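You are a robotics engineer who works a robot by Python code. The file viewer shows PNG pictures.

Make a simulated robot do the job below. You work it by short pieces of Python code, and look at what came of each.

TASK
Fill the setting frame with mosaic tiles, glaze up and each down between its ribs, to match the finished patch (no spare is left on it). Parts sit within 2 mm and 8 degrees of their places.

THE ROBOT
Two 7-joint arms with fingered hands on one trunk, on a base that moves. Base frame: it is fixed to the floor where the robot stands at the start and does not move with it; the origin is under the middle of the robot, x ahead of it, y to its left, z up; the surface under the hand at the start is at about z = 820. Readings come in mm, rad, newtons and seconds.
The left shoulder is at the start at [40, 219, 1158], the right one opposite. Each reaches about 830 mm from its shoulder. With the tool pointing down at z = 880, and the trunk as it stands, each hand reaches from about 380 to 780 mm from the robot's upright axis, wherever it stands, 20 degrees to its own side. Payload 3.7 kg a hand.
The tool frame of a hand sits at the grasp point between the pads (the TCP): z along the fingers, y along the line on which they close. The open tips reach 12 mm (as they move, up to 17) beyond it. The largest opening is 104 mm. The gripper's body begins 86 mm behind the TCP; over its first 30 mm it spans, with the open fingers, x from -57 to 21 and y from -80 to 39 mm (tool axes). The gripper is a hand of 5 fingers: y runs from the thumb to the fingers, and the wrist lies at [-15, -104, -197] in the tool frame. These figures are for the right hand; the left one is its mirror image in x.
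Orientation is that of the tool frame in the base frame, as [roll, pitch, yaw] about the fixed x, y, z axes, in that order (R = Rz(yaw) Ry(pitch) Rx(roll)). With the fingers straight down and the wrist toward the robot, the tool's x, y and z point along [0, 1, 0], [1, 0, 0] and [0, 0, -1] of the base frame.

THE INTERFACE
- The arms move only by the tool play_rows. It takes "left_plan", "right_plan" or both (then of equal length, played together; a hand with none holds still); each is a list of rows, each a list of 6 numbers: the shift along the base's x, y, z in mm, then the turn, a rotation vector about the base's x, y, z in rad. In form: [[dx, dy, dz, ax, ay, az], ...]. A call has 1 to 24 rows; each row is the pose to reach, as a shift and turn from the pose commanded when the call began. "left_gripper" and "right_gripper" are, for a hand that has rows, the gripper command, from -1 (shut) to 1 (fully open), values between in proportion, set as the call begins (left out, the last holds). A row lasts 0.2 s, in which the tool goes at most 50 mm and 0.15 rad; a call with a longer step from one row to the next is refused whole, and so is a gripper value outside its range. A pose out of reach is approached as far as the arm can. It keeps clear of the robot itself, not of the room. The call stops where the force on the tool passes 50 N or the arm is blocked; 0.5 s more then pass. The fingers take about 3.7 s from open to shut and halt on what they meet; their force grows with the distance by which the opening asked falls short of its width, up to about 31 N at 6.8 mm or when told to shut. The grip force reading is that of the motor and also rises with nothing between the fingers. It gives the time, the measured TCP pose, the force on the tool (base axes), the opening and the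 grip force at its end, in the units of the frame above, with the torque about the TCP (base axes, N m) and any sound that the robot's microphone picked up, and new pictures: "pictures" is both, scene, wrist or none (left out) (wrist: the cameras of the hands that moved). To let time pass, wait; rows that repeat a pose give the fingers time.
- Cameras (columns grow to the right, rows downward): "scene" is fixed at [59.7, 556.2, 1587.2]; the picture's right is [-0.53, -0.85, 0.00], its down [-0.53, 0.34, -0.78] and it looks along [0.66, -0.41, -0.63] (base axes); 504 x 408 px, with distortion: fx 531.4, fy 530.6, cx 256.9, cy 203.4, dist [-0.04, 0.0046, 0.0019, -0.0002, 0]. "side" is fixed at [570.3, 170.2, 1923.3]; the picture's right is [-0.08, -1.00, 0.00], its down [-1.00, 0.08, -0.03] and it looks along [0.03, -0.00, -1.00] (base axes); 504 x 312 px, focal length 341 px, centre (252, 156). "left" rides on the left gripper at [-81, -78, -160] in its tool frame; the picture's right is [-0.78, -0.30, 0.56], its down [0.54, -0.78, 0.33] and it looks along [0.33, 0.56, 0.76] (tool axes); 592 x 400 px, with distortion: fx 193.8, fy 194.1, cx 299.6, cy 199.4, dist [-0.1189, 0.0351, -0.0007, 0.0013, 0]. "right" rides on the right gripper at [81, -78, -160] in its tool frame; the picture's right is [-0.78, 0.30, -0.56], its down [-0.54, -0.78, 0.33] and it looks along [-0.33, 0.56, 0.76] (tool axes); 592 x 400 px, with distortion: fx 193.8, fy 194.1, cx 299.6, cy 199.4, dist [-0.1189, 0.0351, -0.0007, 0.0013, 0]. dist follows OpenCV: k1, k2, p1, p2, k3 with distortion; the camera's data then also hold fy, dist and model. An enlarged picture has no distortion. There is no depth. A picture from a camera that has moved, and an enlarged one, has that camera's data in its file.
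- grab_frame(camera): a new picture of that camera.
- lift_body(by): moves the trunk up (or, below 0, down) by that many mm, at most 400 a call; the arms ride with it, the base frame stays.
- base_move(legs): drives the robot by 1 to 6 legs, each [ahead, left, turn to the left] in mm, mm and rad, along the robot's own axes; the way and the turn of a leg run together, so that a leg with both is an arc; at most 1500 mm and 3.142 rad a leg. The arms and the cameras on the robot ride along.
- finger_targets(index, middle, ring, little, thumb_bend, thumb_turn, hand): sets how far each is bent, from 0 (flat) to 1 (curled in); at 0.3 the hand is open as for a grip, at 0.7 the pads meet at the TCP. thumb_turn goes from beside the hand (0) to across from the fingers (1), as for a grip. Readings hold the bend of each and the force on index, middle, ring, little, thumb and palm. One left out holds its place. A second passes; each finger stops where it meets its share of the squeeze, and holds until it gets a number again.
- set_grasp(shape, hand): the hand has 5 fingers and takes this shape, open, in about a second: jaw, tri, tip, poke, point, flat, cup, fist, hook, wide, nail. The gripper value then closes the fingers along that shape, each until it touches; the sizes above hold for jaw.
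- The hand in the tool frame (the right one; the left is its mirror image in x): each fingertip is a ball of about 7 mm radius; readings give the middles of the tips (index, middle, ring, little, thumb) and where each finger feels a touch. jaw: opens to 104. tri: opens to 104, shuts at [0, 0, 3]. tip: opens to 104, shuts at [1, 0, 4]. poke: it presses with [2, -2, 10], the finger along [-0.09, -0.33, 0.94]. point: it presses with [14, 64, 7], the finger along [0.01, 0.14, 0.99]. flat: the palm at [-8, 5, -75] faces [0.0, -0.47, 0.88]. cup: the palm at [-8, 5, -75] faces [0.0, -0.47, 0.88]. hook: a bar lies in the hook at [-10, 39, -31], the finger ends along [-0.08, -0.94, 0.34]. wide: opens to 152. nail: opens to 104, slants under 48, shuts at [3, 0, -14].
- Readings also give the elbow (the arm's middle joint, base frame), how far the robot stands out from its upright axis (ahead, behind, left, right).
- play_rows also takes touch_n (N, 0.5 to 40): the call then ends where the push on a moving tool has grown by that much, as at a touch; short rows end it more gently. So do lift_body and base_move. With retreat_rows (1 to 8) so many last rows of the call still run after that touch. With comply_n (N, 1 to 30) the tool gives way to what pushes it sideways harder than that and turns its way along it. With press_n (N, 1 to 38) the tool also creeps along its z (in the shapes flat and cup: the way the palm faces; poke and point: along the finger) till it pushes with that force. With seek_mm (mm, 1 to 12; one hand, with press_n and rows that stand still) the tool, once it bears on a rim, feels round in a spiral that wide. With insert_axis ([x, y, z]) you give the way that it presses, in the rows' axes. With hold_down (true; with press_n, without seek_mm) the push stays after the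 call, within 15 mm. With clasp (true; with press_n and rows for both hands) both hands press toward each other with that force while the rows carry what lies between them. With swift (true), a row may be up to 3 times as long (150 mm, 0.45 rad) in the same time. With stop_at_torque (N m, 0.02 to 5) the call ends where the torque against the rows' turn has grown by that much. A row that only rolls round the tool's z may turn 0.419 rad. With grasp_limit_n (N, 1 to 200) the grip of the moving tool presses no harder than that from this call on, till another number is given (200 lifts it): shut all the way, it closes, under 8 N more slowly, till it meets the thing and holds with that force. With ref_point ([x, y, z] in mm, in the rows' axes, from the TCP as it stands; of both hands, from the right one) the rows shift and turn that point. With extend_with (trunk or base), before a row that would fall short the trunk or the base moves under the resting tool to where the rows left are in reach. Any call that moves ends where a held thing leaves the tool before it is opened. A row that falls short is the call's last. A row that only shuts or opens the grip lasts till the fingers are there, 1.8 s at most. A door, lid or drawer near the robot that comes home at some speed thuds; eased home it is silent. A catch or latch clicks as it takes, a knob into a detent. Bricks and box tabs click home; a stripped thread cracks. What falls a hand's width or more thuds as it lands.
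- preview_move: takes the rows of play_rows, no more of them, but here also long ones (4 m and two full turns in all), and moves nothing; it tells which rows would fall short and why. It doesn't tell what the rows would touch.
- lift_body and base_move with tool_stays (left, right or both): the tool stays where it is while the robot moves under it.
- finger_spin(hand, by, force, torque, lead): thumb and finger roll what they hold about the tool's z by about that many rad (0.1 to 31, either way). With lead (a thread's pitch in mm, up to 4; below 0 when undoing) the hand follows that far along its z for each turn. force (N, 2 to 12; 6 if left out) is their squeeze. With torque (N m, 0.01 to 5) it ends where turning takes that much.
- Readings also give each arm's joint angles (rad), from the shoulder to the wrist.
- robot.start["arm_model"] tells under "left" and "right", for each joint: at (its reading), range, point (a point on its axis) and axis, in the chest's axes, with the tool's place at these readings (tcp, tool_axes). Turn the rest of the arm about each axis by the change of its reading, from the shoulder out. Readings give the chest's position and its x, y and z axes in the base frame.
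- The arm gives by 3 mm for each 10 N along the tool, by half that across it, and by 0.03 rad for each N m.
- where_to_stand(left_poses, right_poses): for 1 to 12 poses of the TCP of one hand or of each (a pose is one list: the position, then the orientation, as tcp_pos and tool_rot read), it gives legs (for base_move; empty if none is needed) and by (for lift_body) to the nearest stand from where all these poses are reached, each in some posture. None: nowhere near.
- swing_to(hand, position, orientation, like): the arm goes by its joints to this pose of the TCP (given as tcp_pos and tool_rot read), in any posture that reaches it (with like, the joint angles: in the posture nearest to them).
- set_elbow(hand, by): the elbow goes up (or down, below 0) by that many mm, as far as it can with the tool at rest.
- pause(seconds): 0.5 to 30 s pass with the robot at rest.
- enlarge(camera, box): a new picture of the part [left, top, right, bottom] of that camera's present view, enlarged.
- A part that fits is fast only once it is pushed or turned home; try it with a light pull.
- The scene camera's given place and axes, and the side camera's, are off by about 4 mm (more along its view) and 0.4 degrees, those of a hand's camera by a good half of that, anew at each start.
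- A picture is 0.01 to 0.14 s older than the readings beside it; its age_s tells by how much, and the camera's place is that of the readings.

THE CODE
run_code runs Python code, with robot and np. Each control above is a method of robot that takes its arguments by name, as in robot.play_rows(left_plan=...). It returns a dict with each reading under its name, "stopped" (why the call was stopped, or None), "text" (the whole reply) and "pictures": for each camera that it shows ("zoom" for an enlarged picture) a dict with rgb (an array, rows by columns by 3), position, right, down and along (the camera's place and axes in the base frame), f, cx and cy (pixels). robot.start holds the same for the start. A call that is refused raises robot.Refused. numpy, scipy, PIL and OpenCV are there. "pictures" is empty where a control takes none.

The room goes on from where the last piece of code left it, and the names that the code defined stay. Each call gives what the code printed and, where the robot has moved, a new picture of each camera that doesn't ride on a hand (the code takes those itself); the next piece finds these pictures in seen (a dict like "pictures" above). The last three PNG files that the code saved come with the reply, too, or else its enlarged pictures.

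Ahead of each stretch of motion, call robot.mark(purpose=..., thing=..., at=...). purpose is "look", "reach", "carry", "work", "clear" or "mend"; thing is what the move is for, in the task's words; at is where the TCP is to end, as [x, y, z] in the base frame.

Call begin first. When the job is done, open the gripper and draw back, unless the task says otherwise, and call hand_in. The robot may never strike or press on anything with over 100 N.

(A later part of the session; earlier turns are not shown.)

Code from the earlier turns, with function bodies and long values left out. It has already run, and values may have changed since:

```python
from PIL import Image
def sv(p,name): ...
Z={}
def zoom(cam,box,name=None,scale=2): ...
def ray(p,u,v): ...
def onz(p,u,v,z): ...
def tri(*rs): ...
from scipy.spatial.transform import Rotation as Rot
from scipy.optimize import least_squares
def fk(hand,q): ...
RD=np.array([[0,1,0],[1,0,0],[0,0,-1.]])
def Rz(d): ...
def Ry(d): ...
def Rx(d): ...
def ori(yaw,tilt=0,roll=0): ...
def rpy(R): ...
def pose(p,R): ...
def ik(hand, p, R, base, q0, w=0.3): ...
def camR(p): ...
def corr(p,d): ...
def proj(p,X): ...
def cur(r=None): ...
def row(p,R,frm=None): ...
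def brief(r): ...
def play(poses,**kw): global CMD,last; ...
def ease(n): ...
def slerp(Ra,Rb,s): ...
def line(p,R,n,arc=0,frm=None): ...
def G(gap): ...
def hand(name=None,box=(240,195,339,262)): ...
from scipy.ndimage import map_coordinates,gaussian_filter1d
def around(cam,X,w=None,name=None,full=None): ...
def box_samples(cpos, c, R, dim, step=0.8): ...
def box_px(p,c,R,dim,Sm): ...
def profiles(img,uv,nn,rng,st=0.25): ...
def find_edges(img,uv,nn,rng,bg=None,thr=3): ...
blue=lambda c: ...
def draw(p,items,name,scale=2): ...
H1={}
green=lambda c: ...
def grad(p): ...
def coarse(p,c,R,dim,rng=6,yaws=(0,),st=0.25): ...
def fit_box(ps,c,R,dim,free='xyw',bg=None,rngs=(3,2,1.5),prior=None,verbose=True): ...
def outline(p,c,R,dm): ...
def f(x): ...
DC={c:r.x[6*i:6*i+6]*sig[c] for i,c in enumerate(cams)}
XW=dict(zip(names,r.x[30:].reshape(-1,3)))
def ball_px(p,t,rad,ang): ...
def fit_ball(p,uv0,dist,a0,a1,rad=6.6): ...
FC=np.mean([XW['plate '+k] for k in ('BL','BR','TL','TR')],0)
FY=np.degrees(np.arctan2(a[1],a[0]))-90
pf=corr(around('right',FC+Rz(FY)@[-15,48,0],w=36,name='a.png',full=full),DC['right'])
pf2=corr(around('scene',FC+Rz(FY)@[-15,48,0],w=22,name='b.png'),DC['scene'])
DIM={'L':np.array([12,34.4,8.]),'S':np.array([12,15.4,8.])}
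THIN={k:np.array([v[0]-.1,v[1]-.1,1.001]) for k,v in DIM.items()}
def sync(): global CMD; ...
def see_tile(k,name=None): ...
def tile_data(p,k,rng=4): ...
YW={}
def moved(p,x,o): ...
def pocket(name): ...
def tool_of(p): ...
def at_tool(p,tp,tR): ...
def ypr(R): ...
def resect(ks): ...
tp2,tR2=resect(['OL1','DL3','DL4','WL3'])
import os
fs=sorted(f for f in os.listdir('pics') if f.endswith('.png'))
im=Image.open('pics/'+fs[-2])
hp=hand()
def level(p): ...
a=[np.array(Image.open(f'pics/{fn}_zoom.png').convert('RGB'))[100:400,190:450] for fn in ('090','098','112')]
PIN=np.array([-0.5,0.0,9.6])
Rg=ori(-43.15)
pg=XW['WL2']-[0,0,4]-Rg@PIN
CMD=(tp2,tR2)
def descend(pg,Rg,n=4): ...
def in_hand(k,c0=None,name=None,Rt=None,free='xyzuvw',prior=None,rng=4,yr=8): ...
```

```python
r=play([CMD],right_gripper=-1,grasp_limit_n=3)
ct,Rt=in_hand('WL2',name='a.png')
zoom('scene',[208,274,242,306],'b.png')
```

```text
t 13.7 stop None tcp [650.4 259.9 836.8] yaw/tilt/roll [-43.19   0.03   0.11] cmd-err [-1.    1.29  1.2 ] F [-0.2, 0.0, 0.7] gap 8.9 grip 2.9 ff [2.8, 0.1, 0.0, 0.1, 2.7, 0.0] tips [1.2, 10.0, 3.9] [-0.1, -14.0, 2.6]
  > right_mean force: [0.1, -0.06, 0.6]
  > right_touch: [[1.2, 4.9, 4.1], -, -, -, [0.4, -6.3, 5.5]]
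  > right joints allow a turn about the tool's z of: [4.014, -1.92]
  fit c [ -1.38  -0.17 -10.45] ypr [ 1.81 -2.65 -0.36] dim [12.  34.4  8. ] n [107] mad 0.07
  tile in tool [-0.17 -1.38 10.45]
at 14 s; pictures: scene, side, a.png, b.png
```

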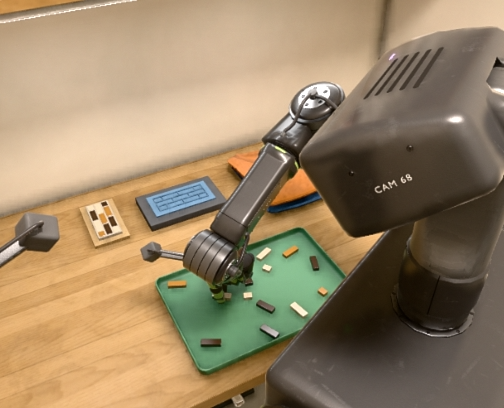

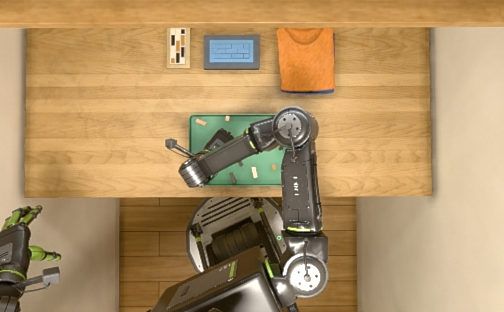

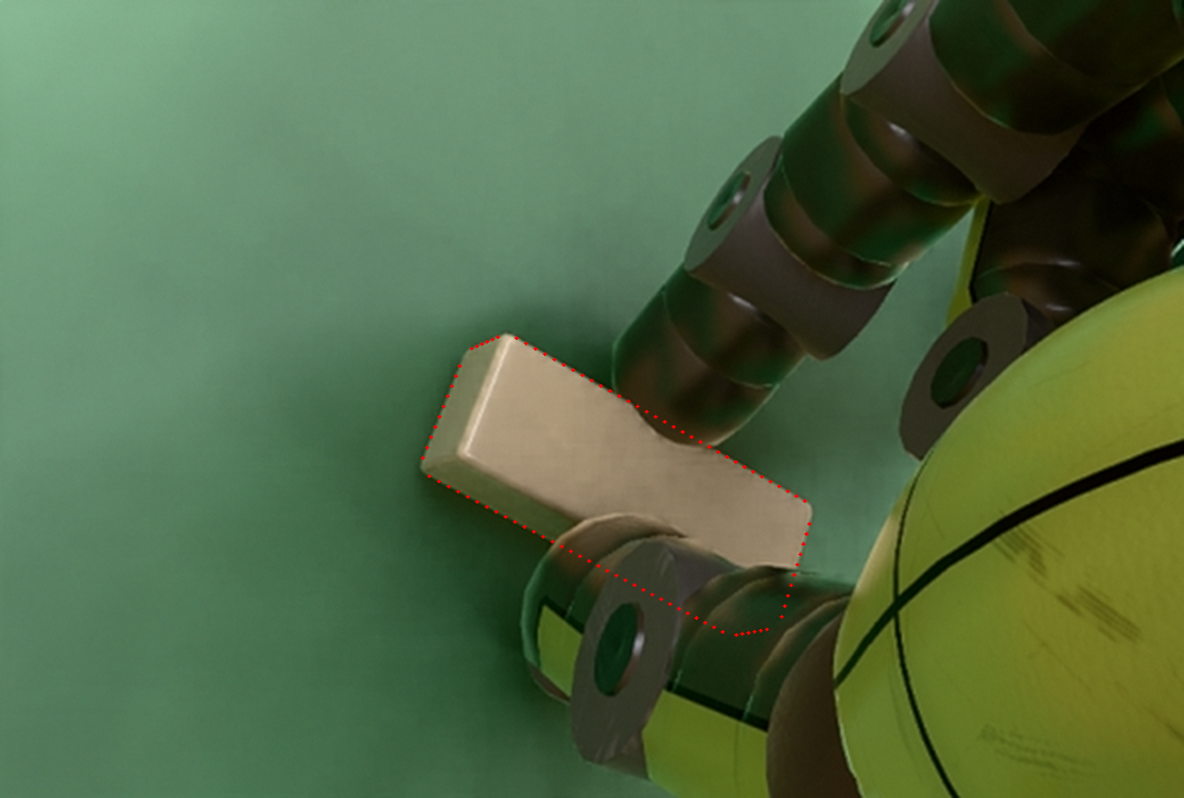

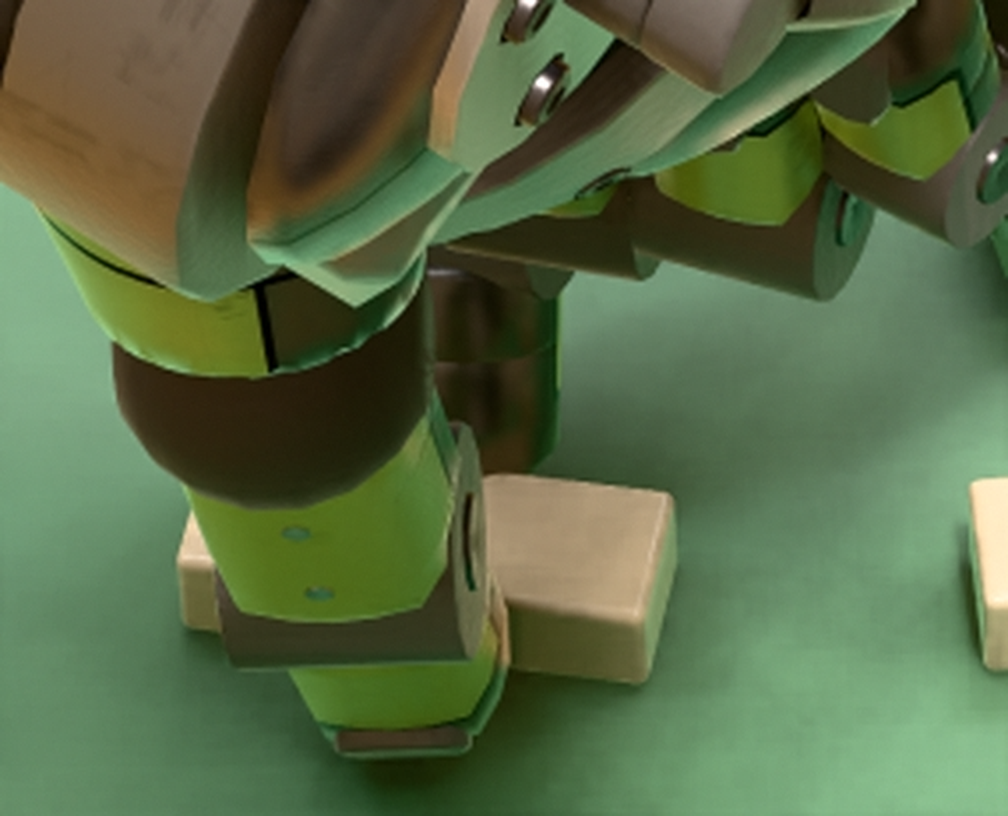

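```python
robot.mark(purpose='carry',thing='white long mosaic tile',at=[float(x) for x in pocket('b1')+[0,0,11]])
p0,Ra=CMD
r=play([(p0+[0,0,z],Ra) for z in (3,9,17)])
ct,Rt=in_hand('WL2',ct,name='a.png')
zoom('scene',[208,268,242,300],'b.png')
```

```text
t 15.2 stop None tcp [650.4 259.4 853.9] yaw/tilt/roll [-43.19   0.03   0.11] cmd-err [-1.    0.79  1.3 ] F [-0.4, 0.2, -0.1] gap 9.0 grip 2.9 ff [2.5, 0.0, 0.1, 0.0, 2.3, 0.1] tips [1.2, 10.0, 3.9] [-0.1, -14.0, 2.6]
  > right_touch: [[1.6, 4.9, 4.1], -, -, -, [-0.8, -7.1, 4.5]]
  > right joints allow a turn about the tool's z of: [4.014, -1.92]
  fit c [ -1.12  -0.48 -10.86] ypr [ 1.53 -3.66 -0.63] dim [12.  34.4  8. ] n [108] mad 0.13
  tile in tool [-0.48 -1.12 10.86]
at 15 s; pictures: scene, side, a.png, b.png
```

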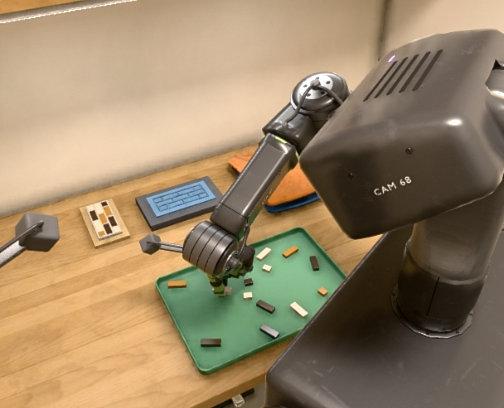

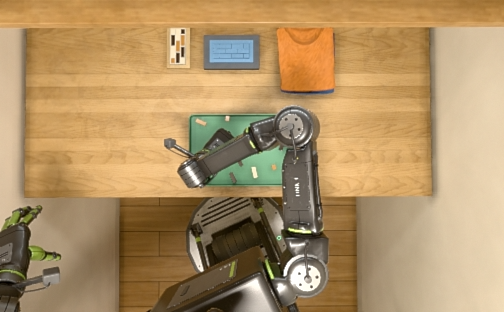

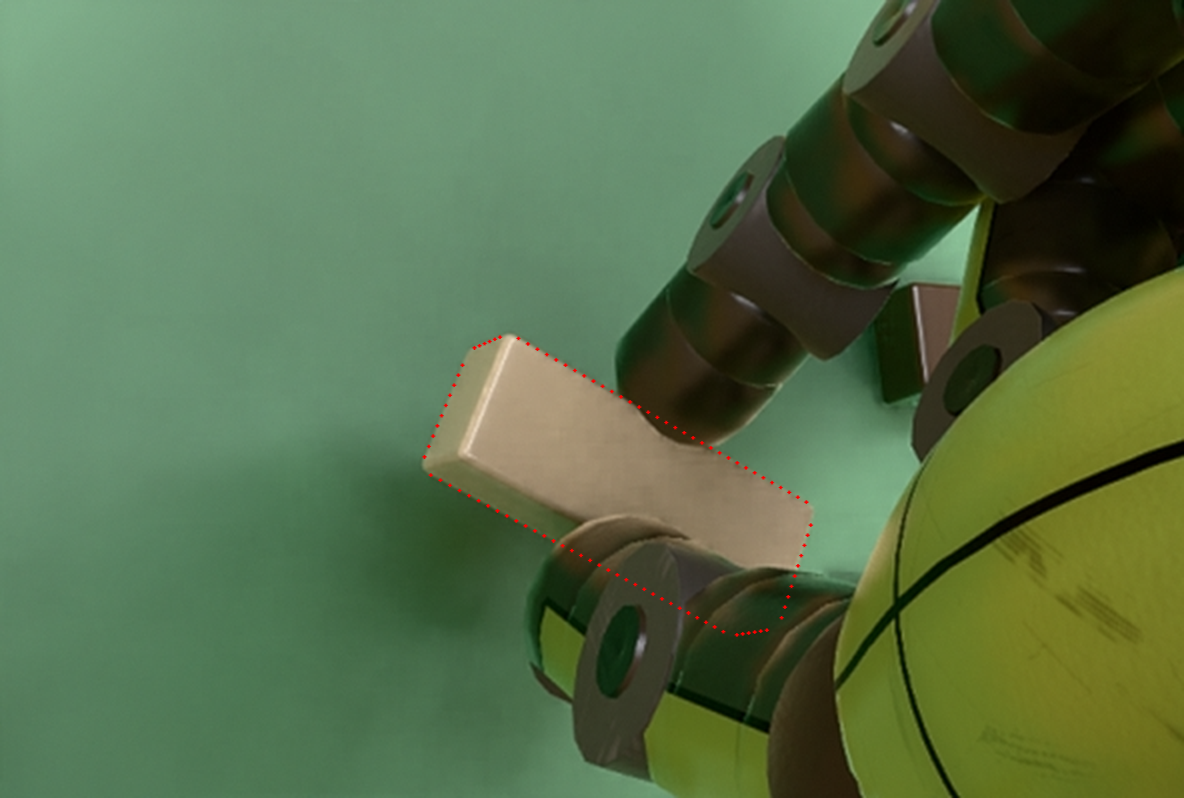

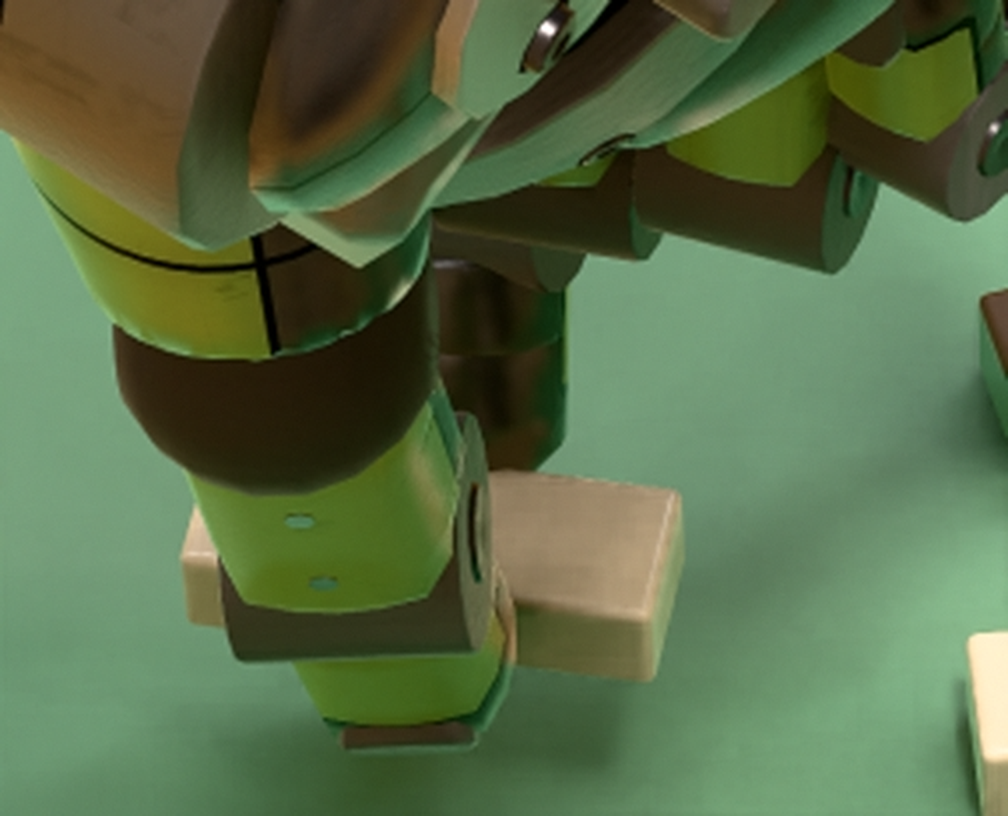

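```python
sync()
def place_pose(name,ct,Rt,dz=0,tilt=0,off=(0,0)):
    # tool pose that puts the held tile over its pocket
    Rw=Rz(FY)@Ry(tilt); R=Rw@Rt.T
    return pocket(name)+Rz(FY)@[off[0],off[1],dz]-R@ct,R
ct,Rt=in_hand('WL2',ct,prior=dict(z=.3,u=.3,v=.3))
ph_,Rh_=place_pose('b1',ct,Rt,10)
r=play(line(ph_,Rh_,11,arc=22))
ct,Rt=in_hand('WL2',ct,name='a.png')
around('scene',pocket('b1'),w=42,name='b.png')
Z['hf']=zoom('right',[220,165,400,290],'c.png')
```

```text
fit c [ -1.13  -0.48 -10.81] ypr [ 1.38 -0.08 -0.14] dim [12.  34.4  8. ] n [108] mad 0.28
  tile in tool [-0.48 -1.13 10.81]
t 18.0 stop None tcp [944.  241.  862.4] yaw/tilt/roll [-5.78 -0.32 -0.  ] cmd-err [ 1.26 -0.16 -2.  ] F [0.0, -0.7, -0.4] gap 9.0 grip 3.0 ff [2.4, 0.0, 0.0, 0.0, 2.2, 0.1] tips [1.2, 10.0, 3.9] [-0.1, -14.0, 2.6]
  > right_touch: [[1.0, 5.1, 3.5], -, -, -, [0.0, -8.0, 5.0]]
  > right joints allow a turn about the tool's z of: [0.873, -0.698]
  fit c [ -1.23  -0.38 -10.65] ypr [ 1.64 -3.11 -0.44] dim [12.  34.4  8. ] n [108] mad 0.08
  tile in tool [-0.38 -1.23 10.65]
at 18 s; pictures: scene, side, a.png, b.png, c.png
```

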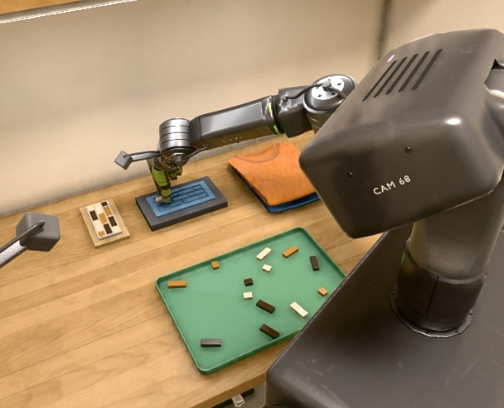

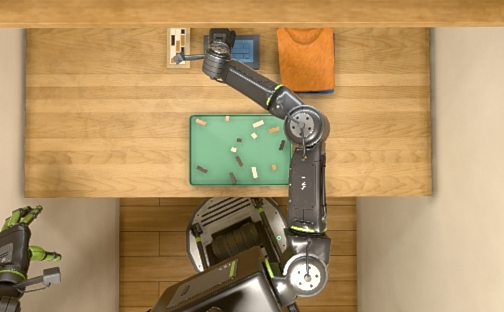

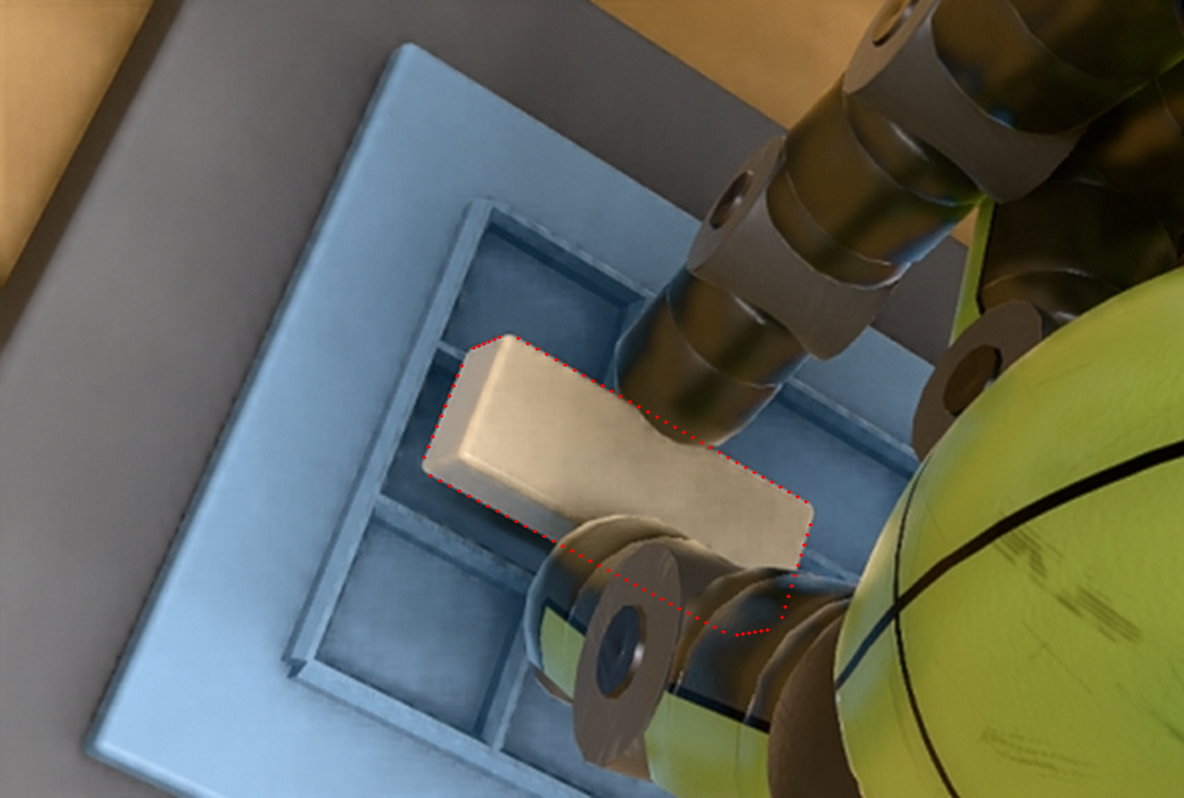

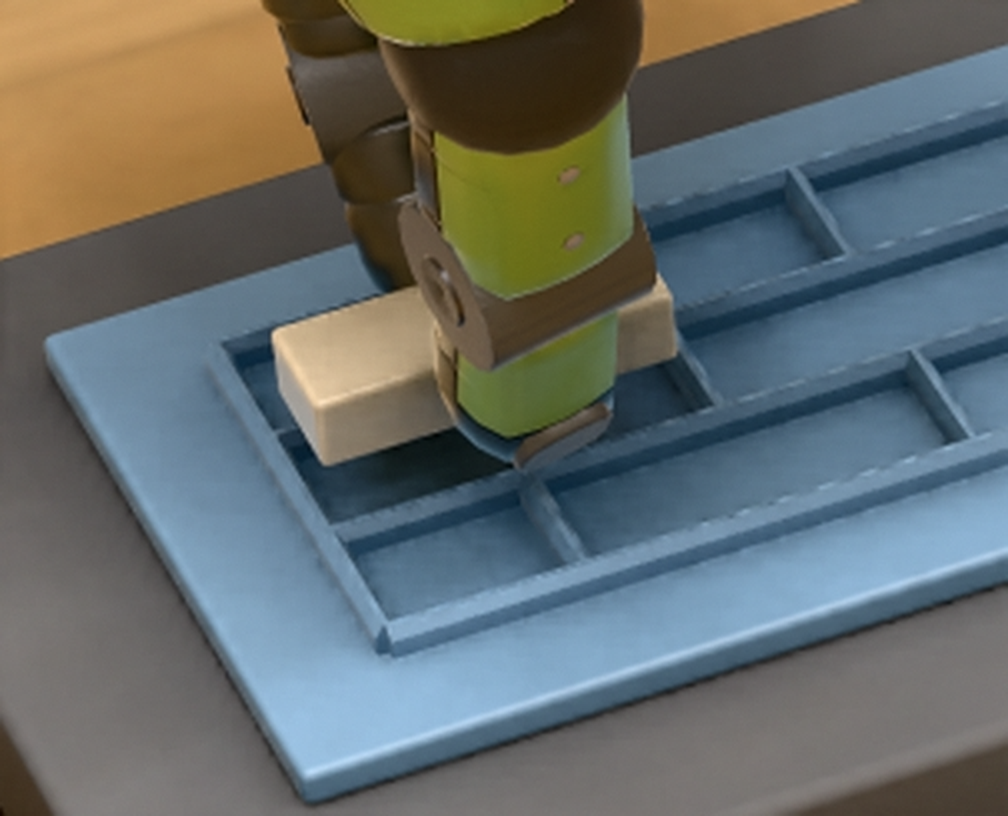

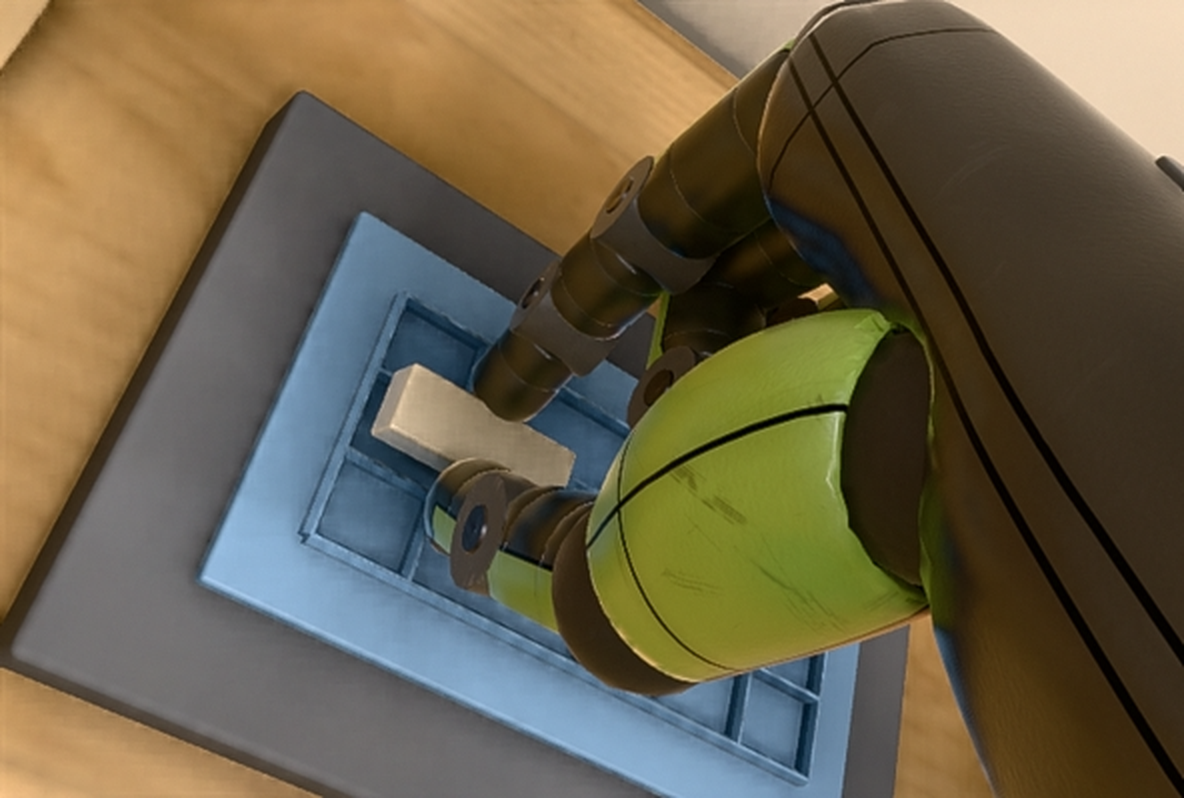

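```python
FP=dict(hw=1.0,hs=1.8,pw=71.5,pl=139.4,ph=3.0,bw=108.,bl=176.,bh=16.5,px=15.6,ox=0.,oy=0.)
def rib_samples(step=1.5):
    out=[]
    for i in (-1.5,-.5,.5,1.5):
        for y in np.arange(-54,54.1,step):
            if min(abs(y-k*19) for k in range(-3,4))>2.5: out.append((0,i,y))
    for rw,ys in ((1,(57,38,0,-38,-57)),(-1,(57,38,0,-38,-57)),(0,(57,19,-19,-57))):
        for y in ys:
            for x in np.arange(-4.5,5.6,step): out.append((1,rw+x/15.6,y))
    return np.array(out)
RS=rib_samples(); RF=Rz(FY)
def rib_px(p,Sm,P):
    cr=Sm[:,0]==1
    X=np.c_[Sm[:,1]*P['px']-P['hw']*(~cr),Sm[:,2]+P['hw']*cr,np.full(len(Sm),P['hs'])]@RF.T+FC
    T=np.c_[cr*1.,(~cr)*1.,0*cr]@RF.T
    uv=proj(p,X); t=proj(p,X+.1*T)-uv; t/=np.linalg.norm(t,axis=1)[:,None]; nn=np.c_[t[:,1],-t[:,0]]
    nn*=np.sign(((proj(p,X+[0,0,.1])-uv)*nn).sum(1))[:,None]
    return uv,nn
def fboxes(P):
    o=FC+RF@[P['ox'],P['oy'],0]
    return [(o-[0,0,P['ph']/2],RF,np.array([P['pw'],P['pl'],P['ph']])),(o-[0,0,P['ph']+P['bh']/2],RF,np.array([P['bw'],P['bl'],P['bh']]))]
def signed_edges(img,uv,nn,rng,wv,test,thr):
    s,pr=profiles(img,uv,nn,rng+1)
    g=gaussian_filter1d(pr@np.array(wv,float),2.5,axis=1,order=1)*4
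    w=g*(np.abs(s)<=rng)*test(np.roll(pr,12,1),np.roll(pr,-12,1))
    i=np.clip(w.argmax(1),1,len(s)-2);j=np.arange(len(uv))
    a,b,c=g[j,i-1],g[j,i],g[j,i+1]; d=np.clip(0.5*(a-c)/np.minimum(a-2*b+c,-1e-6),-2,2)
    ok=(w[j,i]>thr)&(uv[:,0]>4)&(uv[:,1]>4)&(uv[:,0]<img.shape[1]-4)&(uv[:,1]<img.shape[0]-4)
    return uv+nn*(s[i]+d*.25)[:,None],ok
isblue=lambda c:(c[...,2]>c[...,0]+14)
isgrey=lambda c:(np.abs(c[...,2]-c[...,0]+8)<24)&(c.sum(-1)>90)&(c[...,1]<c[...,0]+10)
iswood=lambda c:(c[...,0]>c[...,2]+45)&(c[...,0]>c[...,1]+18)
def frame_data(p,P,rng,ribs=True):
    D=[]
    for bi,b in enumerate(fboxes(P)):
        Sm=box_samples(p['position'],*b,step=2.0 if bi==0 else 3.0); Sm=Sm[Sm[:,5]==0]; uv,nn=box_px(p,*b,Sm)
        if bi==0: e,ok=signed_edges(p['rgb'],uv,nn,rng,(.4,0,-1),lambda a,b:isblue(a)&isgrey(b),3)
        else: e,ok=signed_edges(p['rgb'],uv,nn,rng,(1,0,-.6),lambda a,b:(a[...,0]<a[...,2]+40)&iswood(b),3)
        if 'mask' in p: ok&=~p['mask'](e)
        D.append((bi,Sm[ok],e[ok],nn[ok]))
    if ribs:
        uv,nn=rib_px(p,RS,P); e,ok=signed_edges(p['rgb'],uv,nn,rng,(.3,.4,.3),lambda a,b:isblue(a)&isblue(b),2.5)
        if 'mask' in p: ok&=~p['mask'](e)
        D.append((2,RS[ok],e[ok],nn[ok]))
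    return D
def frame_res(p,D,P):
    B=fboxes(P)
    return np.concatenate([(((rib_px(p,Sm,P) if bi==2 else box_px(p,*B[bi],Sm))[0]-e)*nn).sum(1) for bi,Sm,e,nn in D if len(e)])
def rob(d,fs): return np.sign(d)*fs*np.sqrt(np.log1p((d/fs)**2))
def frame_resect(ps,o,rngs=(14,6,3,2),pri=(3,.004),verbose=True):
    x=np.zeros(6)
    for rng in rngs:
        Ds=[frame_data(moved(p,x,o),FP,rng,rng<5 and not p.get('noribs')) for p in ps]
        r=least_squares(lambda x:np.r_[rob(np.concatenate([frame_res(moved(p,x,o),D,FP) for p,D in zip(ps,Ds)]),max(.4,rng/5)),x[:3]/pri[0],x[3:]/pri[1]],x,x_scale=[1,1,1,.005,.005,.005]); x=r.x
    if verbose: print('  frame resect',x[:3],np.degrees(x[3:]),[[len(d[2]) for d in D] for D in Ds],'mad',np.median(np.abs(r.fun)).round(2))
    return x
FP.update(bw=108.5,bl=177.)
views=[[corr(Z['hf'],DC['right']),corr(hand(),DC['right'])],[corr(Z['frame'],DC['scene'])],[corr(H1['frame'],DC['right']),pf],[corr(Z['r0_frame'],DC['right'])],[dict(corr(Z['sframe'],DC['side']),noribs=True)]]
views[3][0]['noribs']=True
for v in views:
    x=frame_resect(v,FC); v[:]=[moved(p,x,FC) for p in v]
ks=list(FP)
for rng in (6,3,2):
    Ds=[[frame_data(p,FP,rng,rng<5 and not p.get('noribs')) for p in v] for v in views]
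    x0=np.r_[[FP[k] for k in ks],np.zeros(6*len(views))]
    def f(x):
        P=dict(zip(ks,x)); xs=x[len(ks):].reshape(-1,6)*[1,1,1,.003,.003,.003]
        return np.r_[rob(np.concatenate([frame_res(moved(p,xx,FC),D,P) for v,DD,xx in zip(views,Ds,xs) for p,D in zip(v,DD)]),max(.4,rng/5)),(x-x0)*.5]
    r=least_squares(f,x0,max_nfev=25); FP=dict(zip(ks,r.x)); xs=r.x[len(ks):].reshape(-1,6)*[1,1,1,.003,.003,.003]
    for v,xx in zip(views,xs): v[:]=[moved(p,xx,FC) for p in v]
    print({k:round(float(v),2) for k,v in FP.items()},np.median(np.abs(r.fun)))
def frame_overlay(p): return [(rib_px(p,RS,FP)[0],(255,255,0))]+[(outline(p,*b)[::2],(255,0,255)) for b in fboxes(FP)]
print('tool true',tool_of(views[0][0])[0],ypr(tool_of(views[0][0])[1]))
draw(views[0][1],frame_overlay(views[0][1]),'a.png');draw(views[1][0],frame_overlay(views[1][0]),'b.png');draw(views[4][0],frame_overlay(views[4][0]),'c.png')
```

```text
frame resect [-3.36  1.17  1.52] [ 0.23  0.06 -0.01] [[120, 53, 139], [62, 10, 79]] mad 0.33
  frame resect [-1.63  0.9   0.92] [-0.07 -0.21 -0.04] [[208, 91, 314]] mad 0.17
  frame resect [-0.47  0.37 -0.21] [-0.07 -0.14  0.06] [[208, 105, 314], [23, 0, 119]] mad 0.11
  frame resect [ 5.61  3.16 -5.48] [0.12 0.05 0.14] [[200, 190]] mad 0.29
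  frame resect [ 2.87 -0.39 -7.52] [-0.07 -0.09 -0.  ] [[208, 190]] mad 0.14
{'hw': 1.0, 'hs': 1.8, 'pw': 69.99, 'pl': 138.25, 'ph': 4.59, 'bw': 108.25, 'bl': 178.52, 'bh': 18.14, 'px': 15.6, 'ox': 0.65, 'oy': 0.92} 0.19744271489324006
{'hw': 1.06, 'hs': 1.58, 'pw': 70.01, 'pl': 138.19, 'ph': 4.5, 'bw': 108.05, 'bl': 178.18, 'bh': 18.1, 'px': 15.49, 'ox': 0.16, 'oy': 0.77} 0.139788650237066
{'hw': 1.19, 'hs': 1.53, 'pw': 69.98, 'pl': 138.08, 'ph': 4.49, 'bw': 107.97, 'bl': 177.99, 'bh': 18.04, 'px': 15.5, 'ox': -0.03, 'oy': 0.81} 0.13511235202350813
tool true [943.17 242.33 860.46] [-6.17 -0.72 -0.84]
at 18 s; pictures: a.png, b.png, c.png
```

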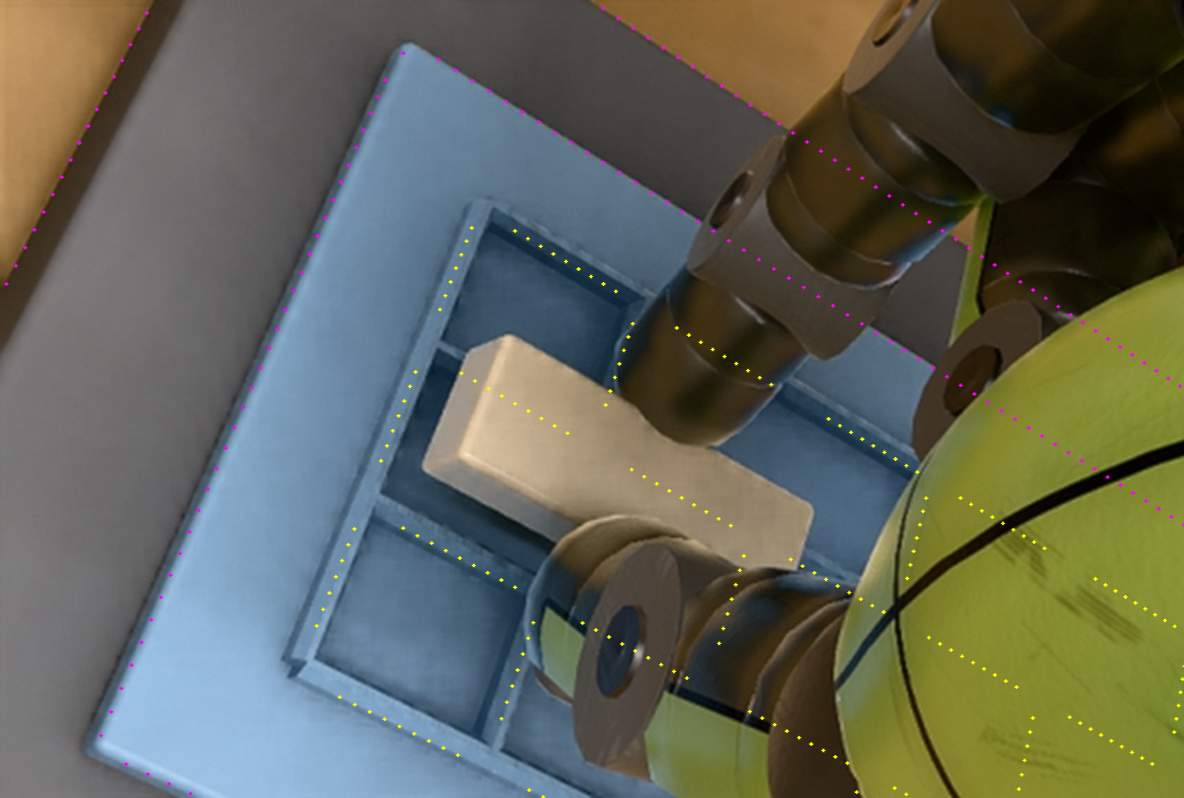

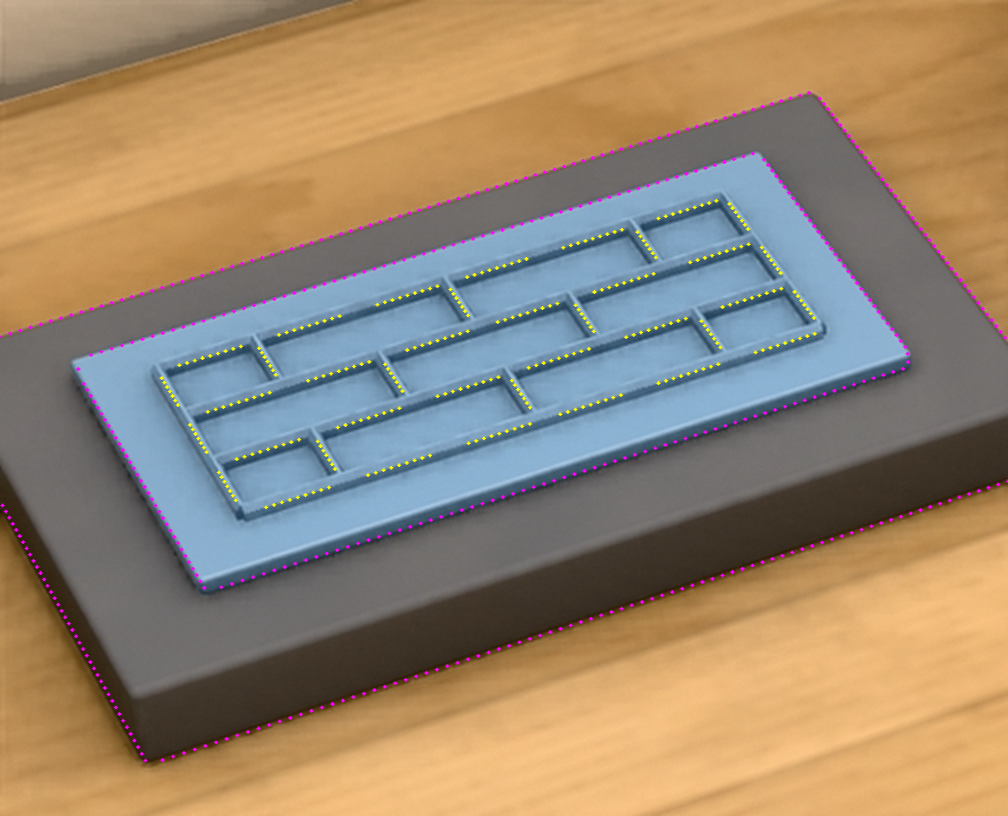

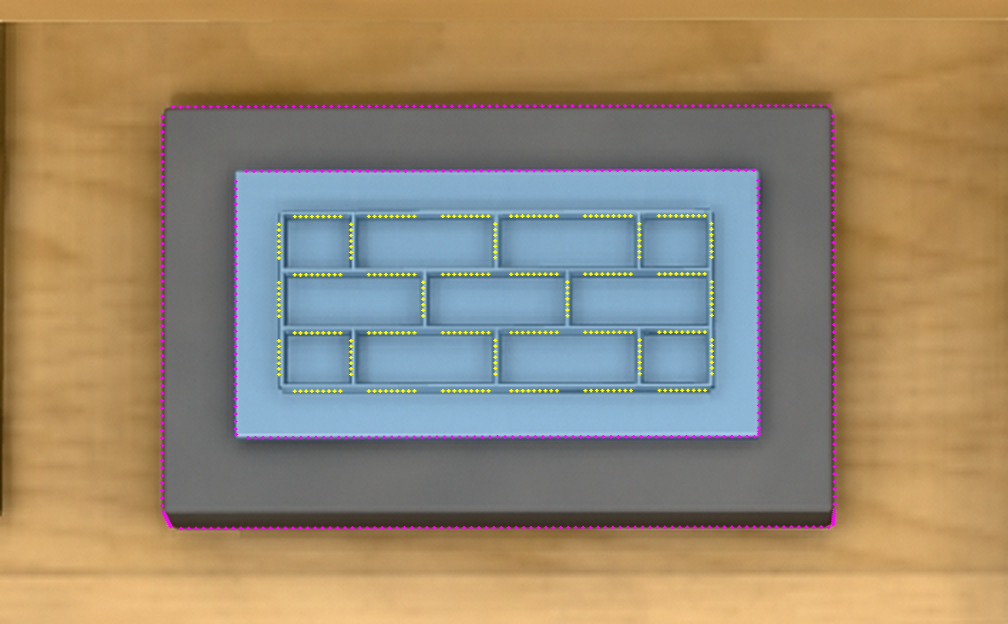

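```python
def box_samples(cpos,c,R,dim,rb=0.5,step=0.8):
    h=dim/2-rb; e=R.T@(cpos-c); out=[]
    for ax in range(3):
        a,b=[i for i in range(3) if i!=ax]
        for sa in (-1,1):
            for sb in (-1,1):
                if (e[a]*sa>h[a])==(e[b]*sb>h[b]): continue
                for t in np.arange(-h[ax]+0.7,h[ax]-0.69,step):
                    u=np.zeros(3);u[ax]=t/h[ax];u[a]=sa;u[b]=sb; tt=np.zeros(3);tt[ax]=1
                    out.append(np.r_[u,tt])
    return np.array(out)
def box_px(p,c,R,dim,*a):
    rb,Sm=(0.5,a[0]) if len(a)==1 else a
    X=(Sm[:,:3]*(dim/2-rb))@R.T+c; T=Sm[:,3:]@R.T
    n=np.cross(T,X-p['position']); n/=np.linalg.norm(n,axis=1)[:,None]
    n*=np.sign(((X-c)*n).sum(1))[:,None]
    X=X+rb*n; uv=proj(p,X); t=proj(p,X+T*0.1)-uv; t/=np.linalg.norm(t,axis=1)[:,None]
    nn=np.c_[t[:,1],-t[:,0]]; nn*=np.sign(((proj(p,X+n*0.1)-uv)*nn).sum(1))[:,None]
    return uv,nn
def fboxes(P):
    return [(FC-[0,0,P['ph']/2],RF,np.array([P['pw'],P['pl'],P['ph']]),P['pr']),(FC-[0,0,P['ph']+P['bh']/2],RF,np.array([P['bw'],P['bl'],P['bh']]),P['br'])]
def rib_px(p,Sm,P):
    cr=Sm[:,0]==1
    X=np.c_[Sm[:,1]*P['px']-P['hw']*(~cr),Sm[:,2],np.where(cr,P['hr'],P['hs'])]@RF.T+FC
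    T=np.c_[cr*1.,(~cr)*1.,0*cr]@RF.T
    uv=proj(p,X); t=proj(p,X+.1*T)-uv; t/=np.linalg.norm(t,axis=1)[:,None]; nn=np.c_[t[:,1],-t[:,0]]
    nn*=np.sign(((proj(p,X+[0,0,.1])-uv)*nn).sum(1))[:,None]
    return uv,nn
FP=dict(hw=1.0,hs=1.7,hr=3.0,pw=70.5,pl=138.2,ph=4.,pr=.8,bw=108.4,bl=178.,bh=18.,br=1.2,px=15.5)
views=[[corr(Z['hf'],DC['right']),corr(hand(),DC['right'])],[corr(Z['frame'],DC['scene']),pf2],[corr(H1['frame'],DC['right']),pf],[dict(corr(Z['r0_frame'],DC['right']),noribs=True)],[dict(corr(Z['sframe'],DC['side']),noribs=True)]]
views0=[list(v) for v in views]
for v in views:
    x=frame_resect(v,FC,pri=(3,.01)); v[:]=[moved(p,x,FC) for p in v]
ks=list(FP)
for rng in (4,3,2):
    Ds=[[frame_data(p,FP,rng,not p.get('noribs')) for p in v] for v in views]
    x0=np.r_[[FP[k] for k in ks],np.zeros(6*len(views))]
    r=least_squares(f,x0,max_nfev=25); FP=dict(zip(ks,r.x)); xs=r.x[len(ks):].reshape(-1,6)*[1,1,1,.003,.003,.003]
    for v,xx in zip(views,xs): v[:]=[moved(p,xx,FC) for p in v]
    print({k:round(float(v),2) for k,v in FP.items()},np.median(np.abs(r.fun)))
for v in views0: frame_resect(v,FC)
print('tool true',tool_of(views[0][0])[0],ypr(tool_of(views[0][0])[1]))
def frame_overlay(p): return [(rib_px(p,RS,FP)[0],(255,255,0))]+[(box_px(p,*b,box_samples(p['position'],*b,step=2))[0],(255,0,255)) for b in fboxes(FP)]
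draw(views[0][1],frame_overlay(views[0][1]),'a.png');draw(views[0][0],frame_overlay(views[0][0]),'b.png')
tp2,tR2=tool_of(views[0][0]); cw=tp2+tR2@ct
SCP={k:views[1][0][k] for k in ('position','right','down','along')}
ps=dict(around('scene',pocket('b1'),w=42),**SCP)
draw(ps,frame_overlay(ps)+[(outline(ps,cw,tR2@Rt,DIM['L']),(255,0,0))],'c.png')
print('tile vs pocket',RF.T@(cw-pocket('b1')),Rot.from_matrix(RF.T@tR2@Rt).as_euler('ZYX',degrees=True))
```

```text
frame resect [-2.47 -0.54 -1.6 ] [-0.53  0.18 -0.32] [[116, 86, 128], [59, 21, 56]] mad 0.44
  frame resect [ 4.48 -1.99 -4.37] [-0.01 -0.17  0.03] [[204, 164, 314], [68, 0, 128]] mad 0.25
  frame resect [ 1.5  -0.83 -1.5 ] [-0.14 -0.11 -0.08] [[204, 172, 314], [23, 4, 119]] mad 0.2
  frame resect [ 2.87  1.45 -3.79] [-0.02 -0.44  0.04] [[204, 188]] mad 0.25
  frame resect [ 3.03  0.2  -9.66] [-0.2  -0.57 -0.05] [[204, 188]] mad 0.15
{'hw': 1.35, 'hs': 1.83, 'hr': 1.83, 'pw': 70.82, 'pl': 138.48, 'ph': 4.24, 'pr': 1.28, 'bw': 109.54, 'bl': 179.47, 'bh': 18.4, 'br': 2.63, 'px': 15.36} 0.16752131894928174
{'hw': 1.44, 'hs': 1.91, 'hr': 1.84, 'pw': 70.96, 'pl': 138.67, 'ph': 4.14, 'pr': 1.35, 'bw': 109.83, 'bl': 179.73, 'bh': 18.51, 'br': 3.04, 'px': 15.34} 0.14364848800087254
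{'hw': 1.43, 'hs': 1.95, 'hr': 1.97, 'pw': 70.88, 'pl': 138.64, 'ph': 4.0, 'pr': 1.17, 'bw': 109.89, 'bl': 179.75, 'bh': 18.65, 'br': 3.23, 'px': 15.35} 0.10853149185342305
  frame resect [-2.76  0.15 -0.84] [-0.23  0.29 -0.1 ] [[116, 83, 131], [59, 20, 54]] mad 0.17
  frame resect [ 1.53 -0.76 -2.03] [-0.05  0.25 -0.07] [[204, 162, 314], [67, 0, 127]] mad 0.11
  frame resect [ 1.18 -0.03 -1.32] [-0.17  0.17 -0.21] [[204, 171, 314], [12, 4, 118]] mad 0.1
  frame resect [ 1.56  0.58 -2.6 ] [ 0.01 -0.14  0.08] [[204, 186]] mad 0.09
  frame resect [ 0.81 -0.07 -3.41] [-0.05 -0.05 -0.  ] [[204, 186]] mad 0.13
tool true [942.86 241.82 862.12] [-6.01  0.15 -0.26]
tile vs pocket [-0.05  0.7   7.89] [ 0.05 -2.95 -0.7 ]
at 18 s; pictures: a.png, b.png, c.png
```

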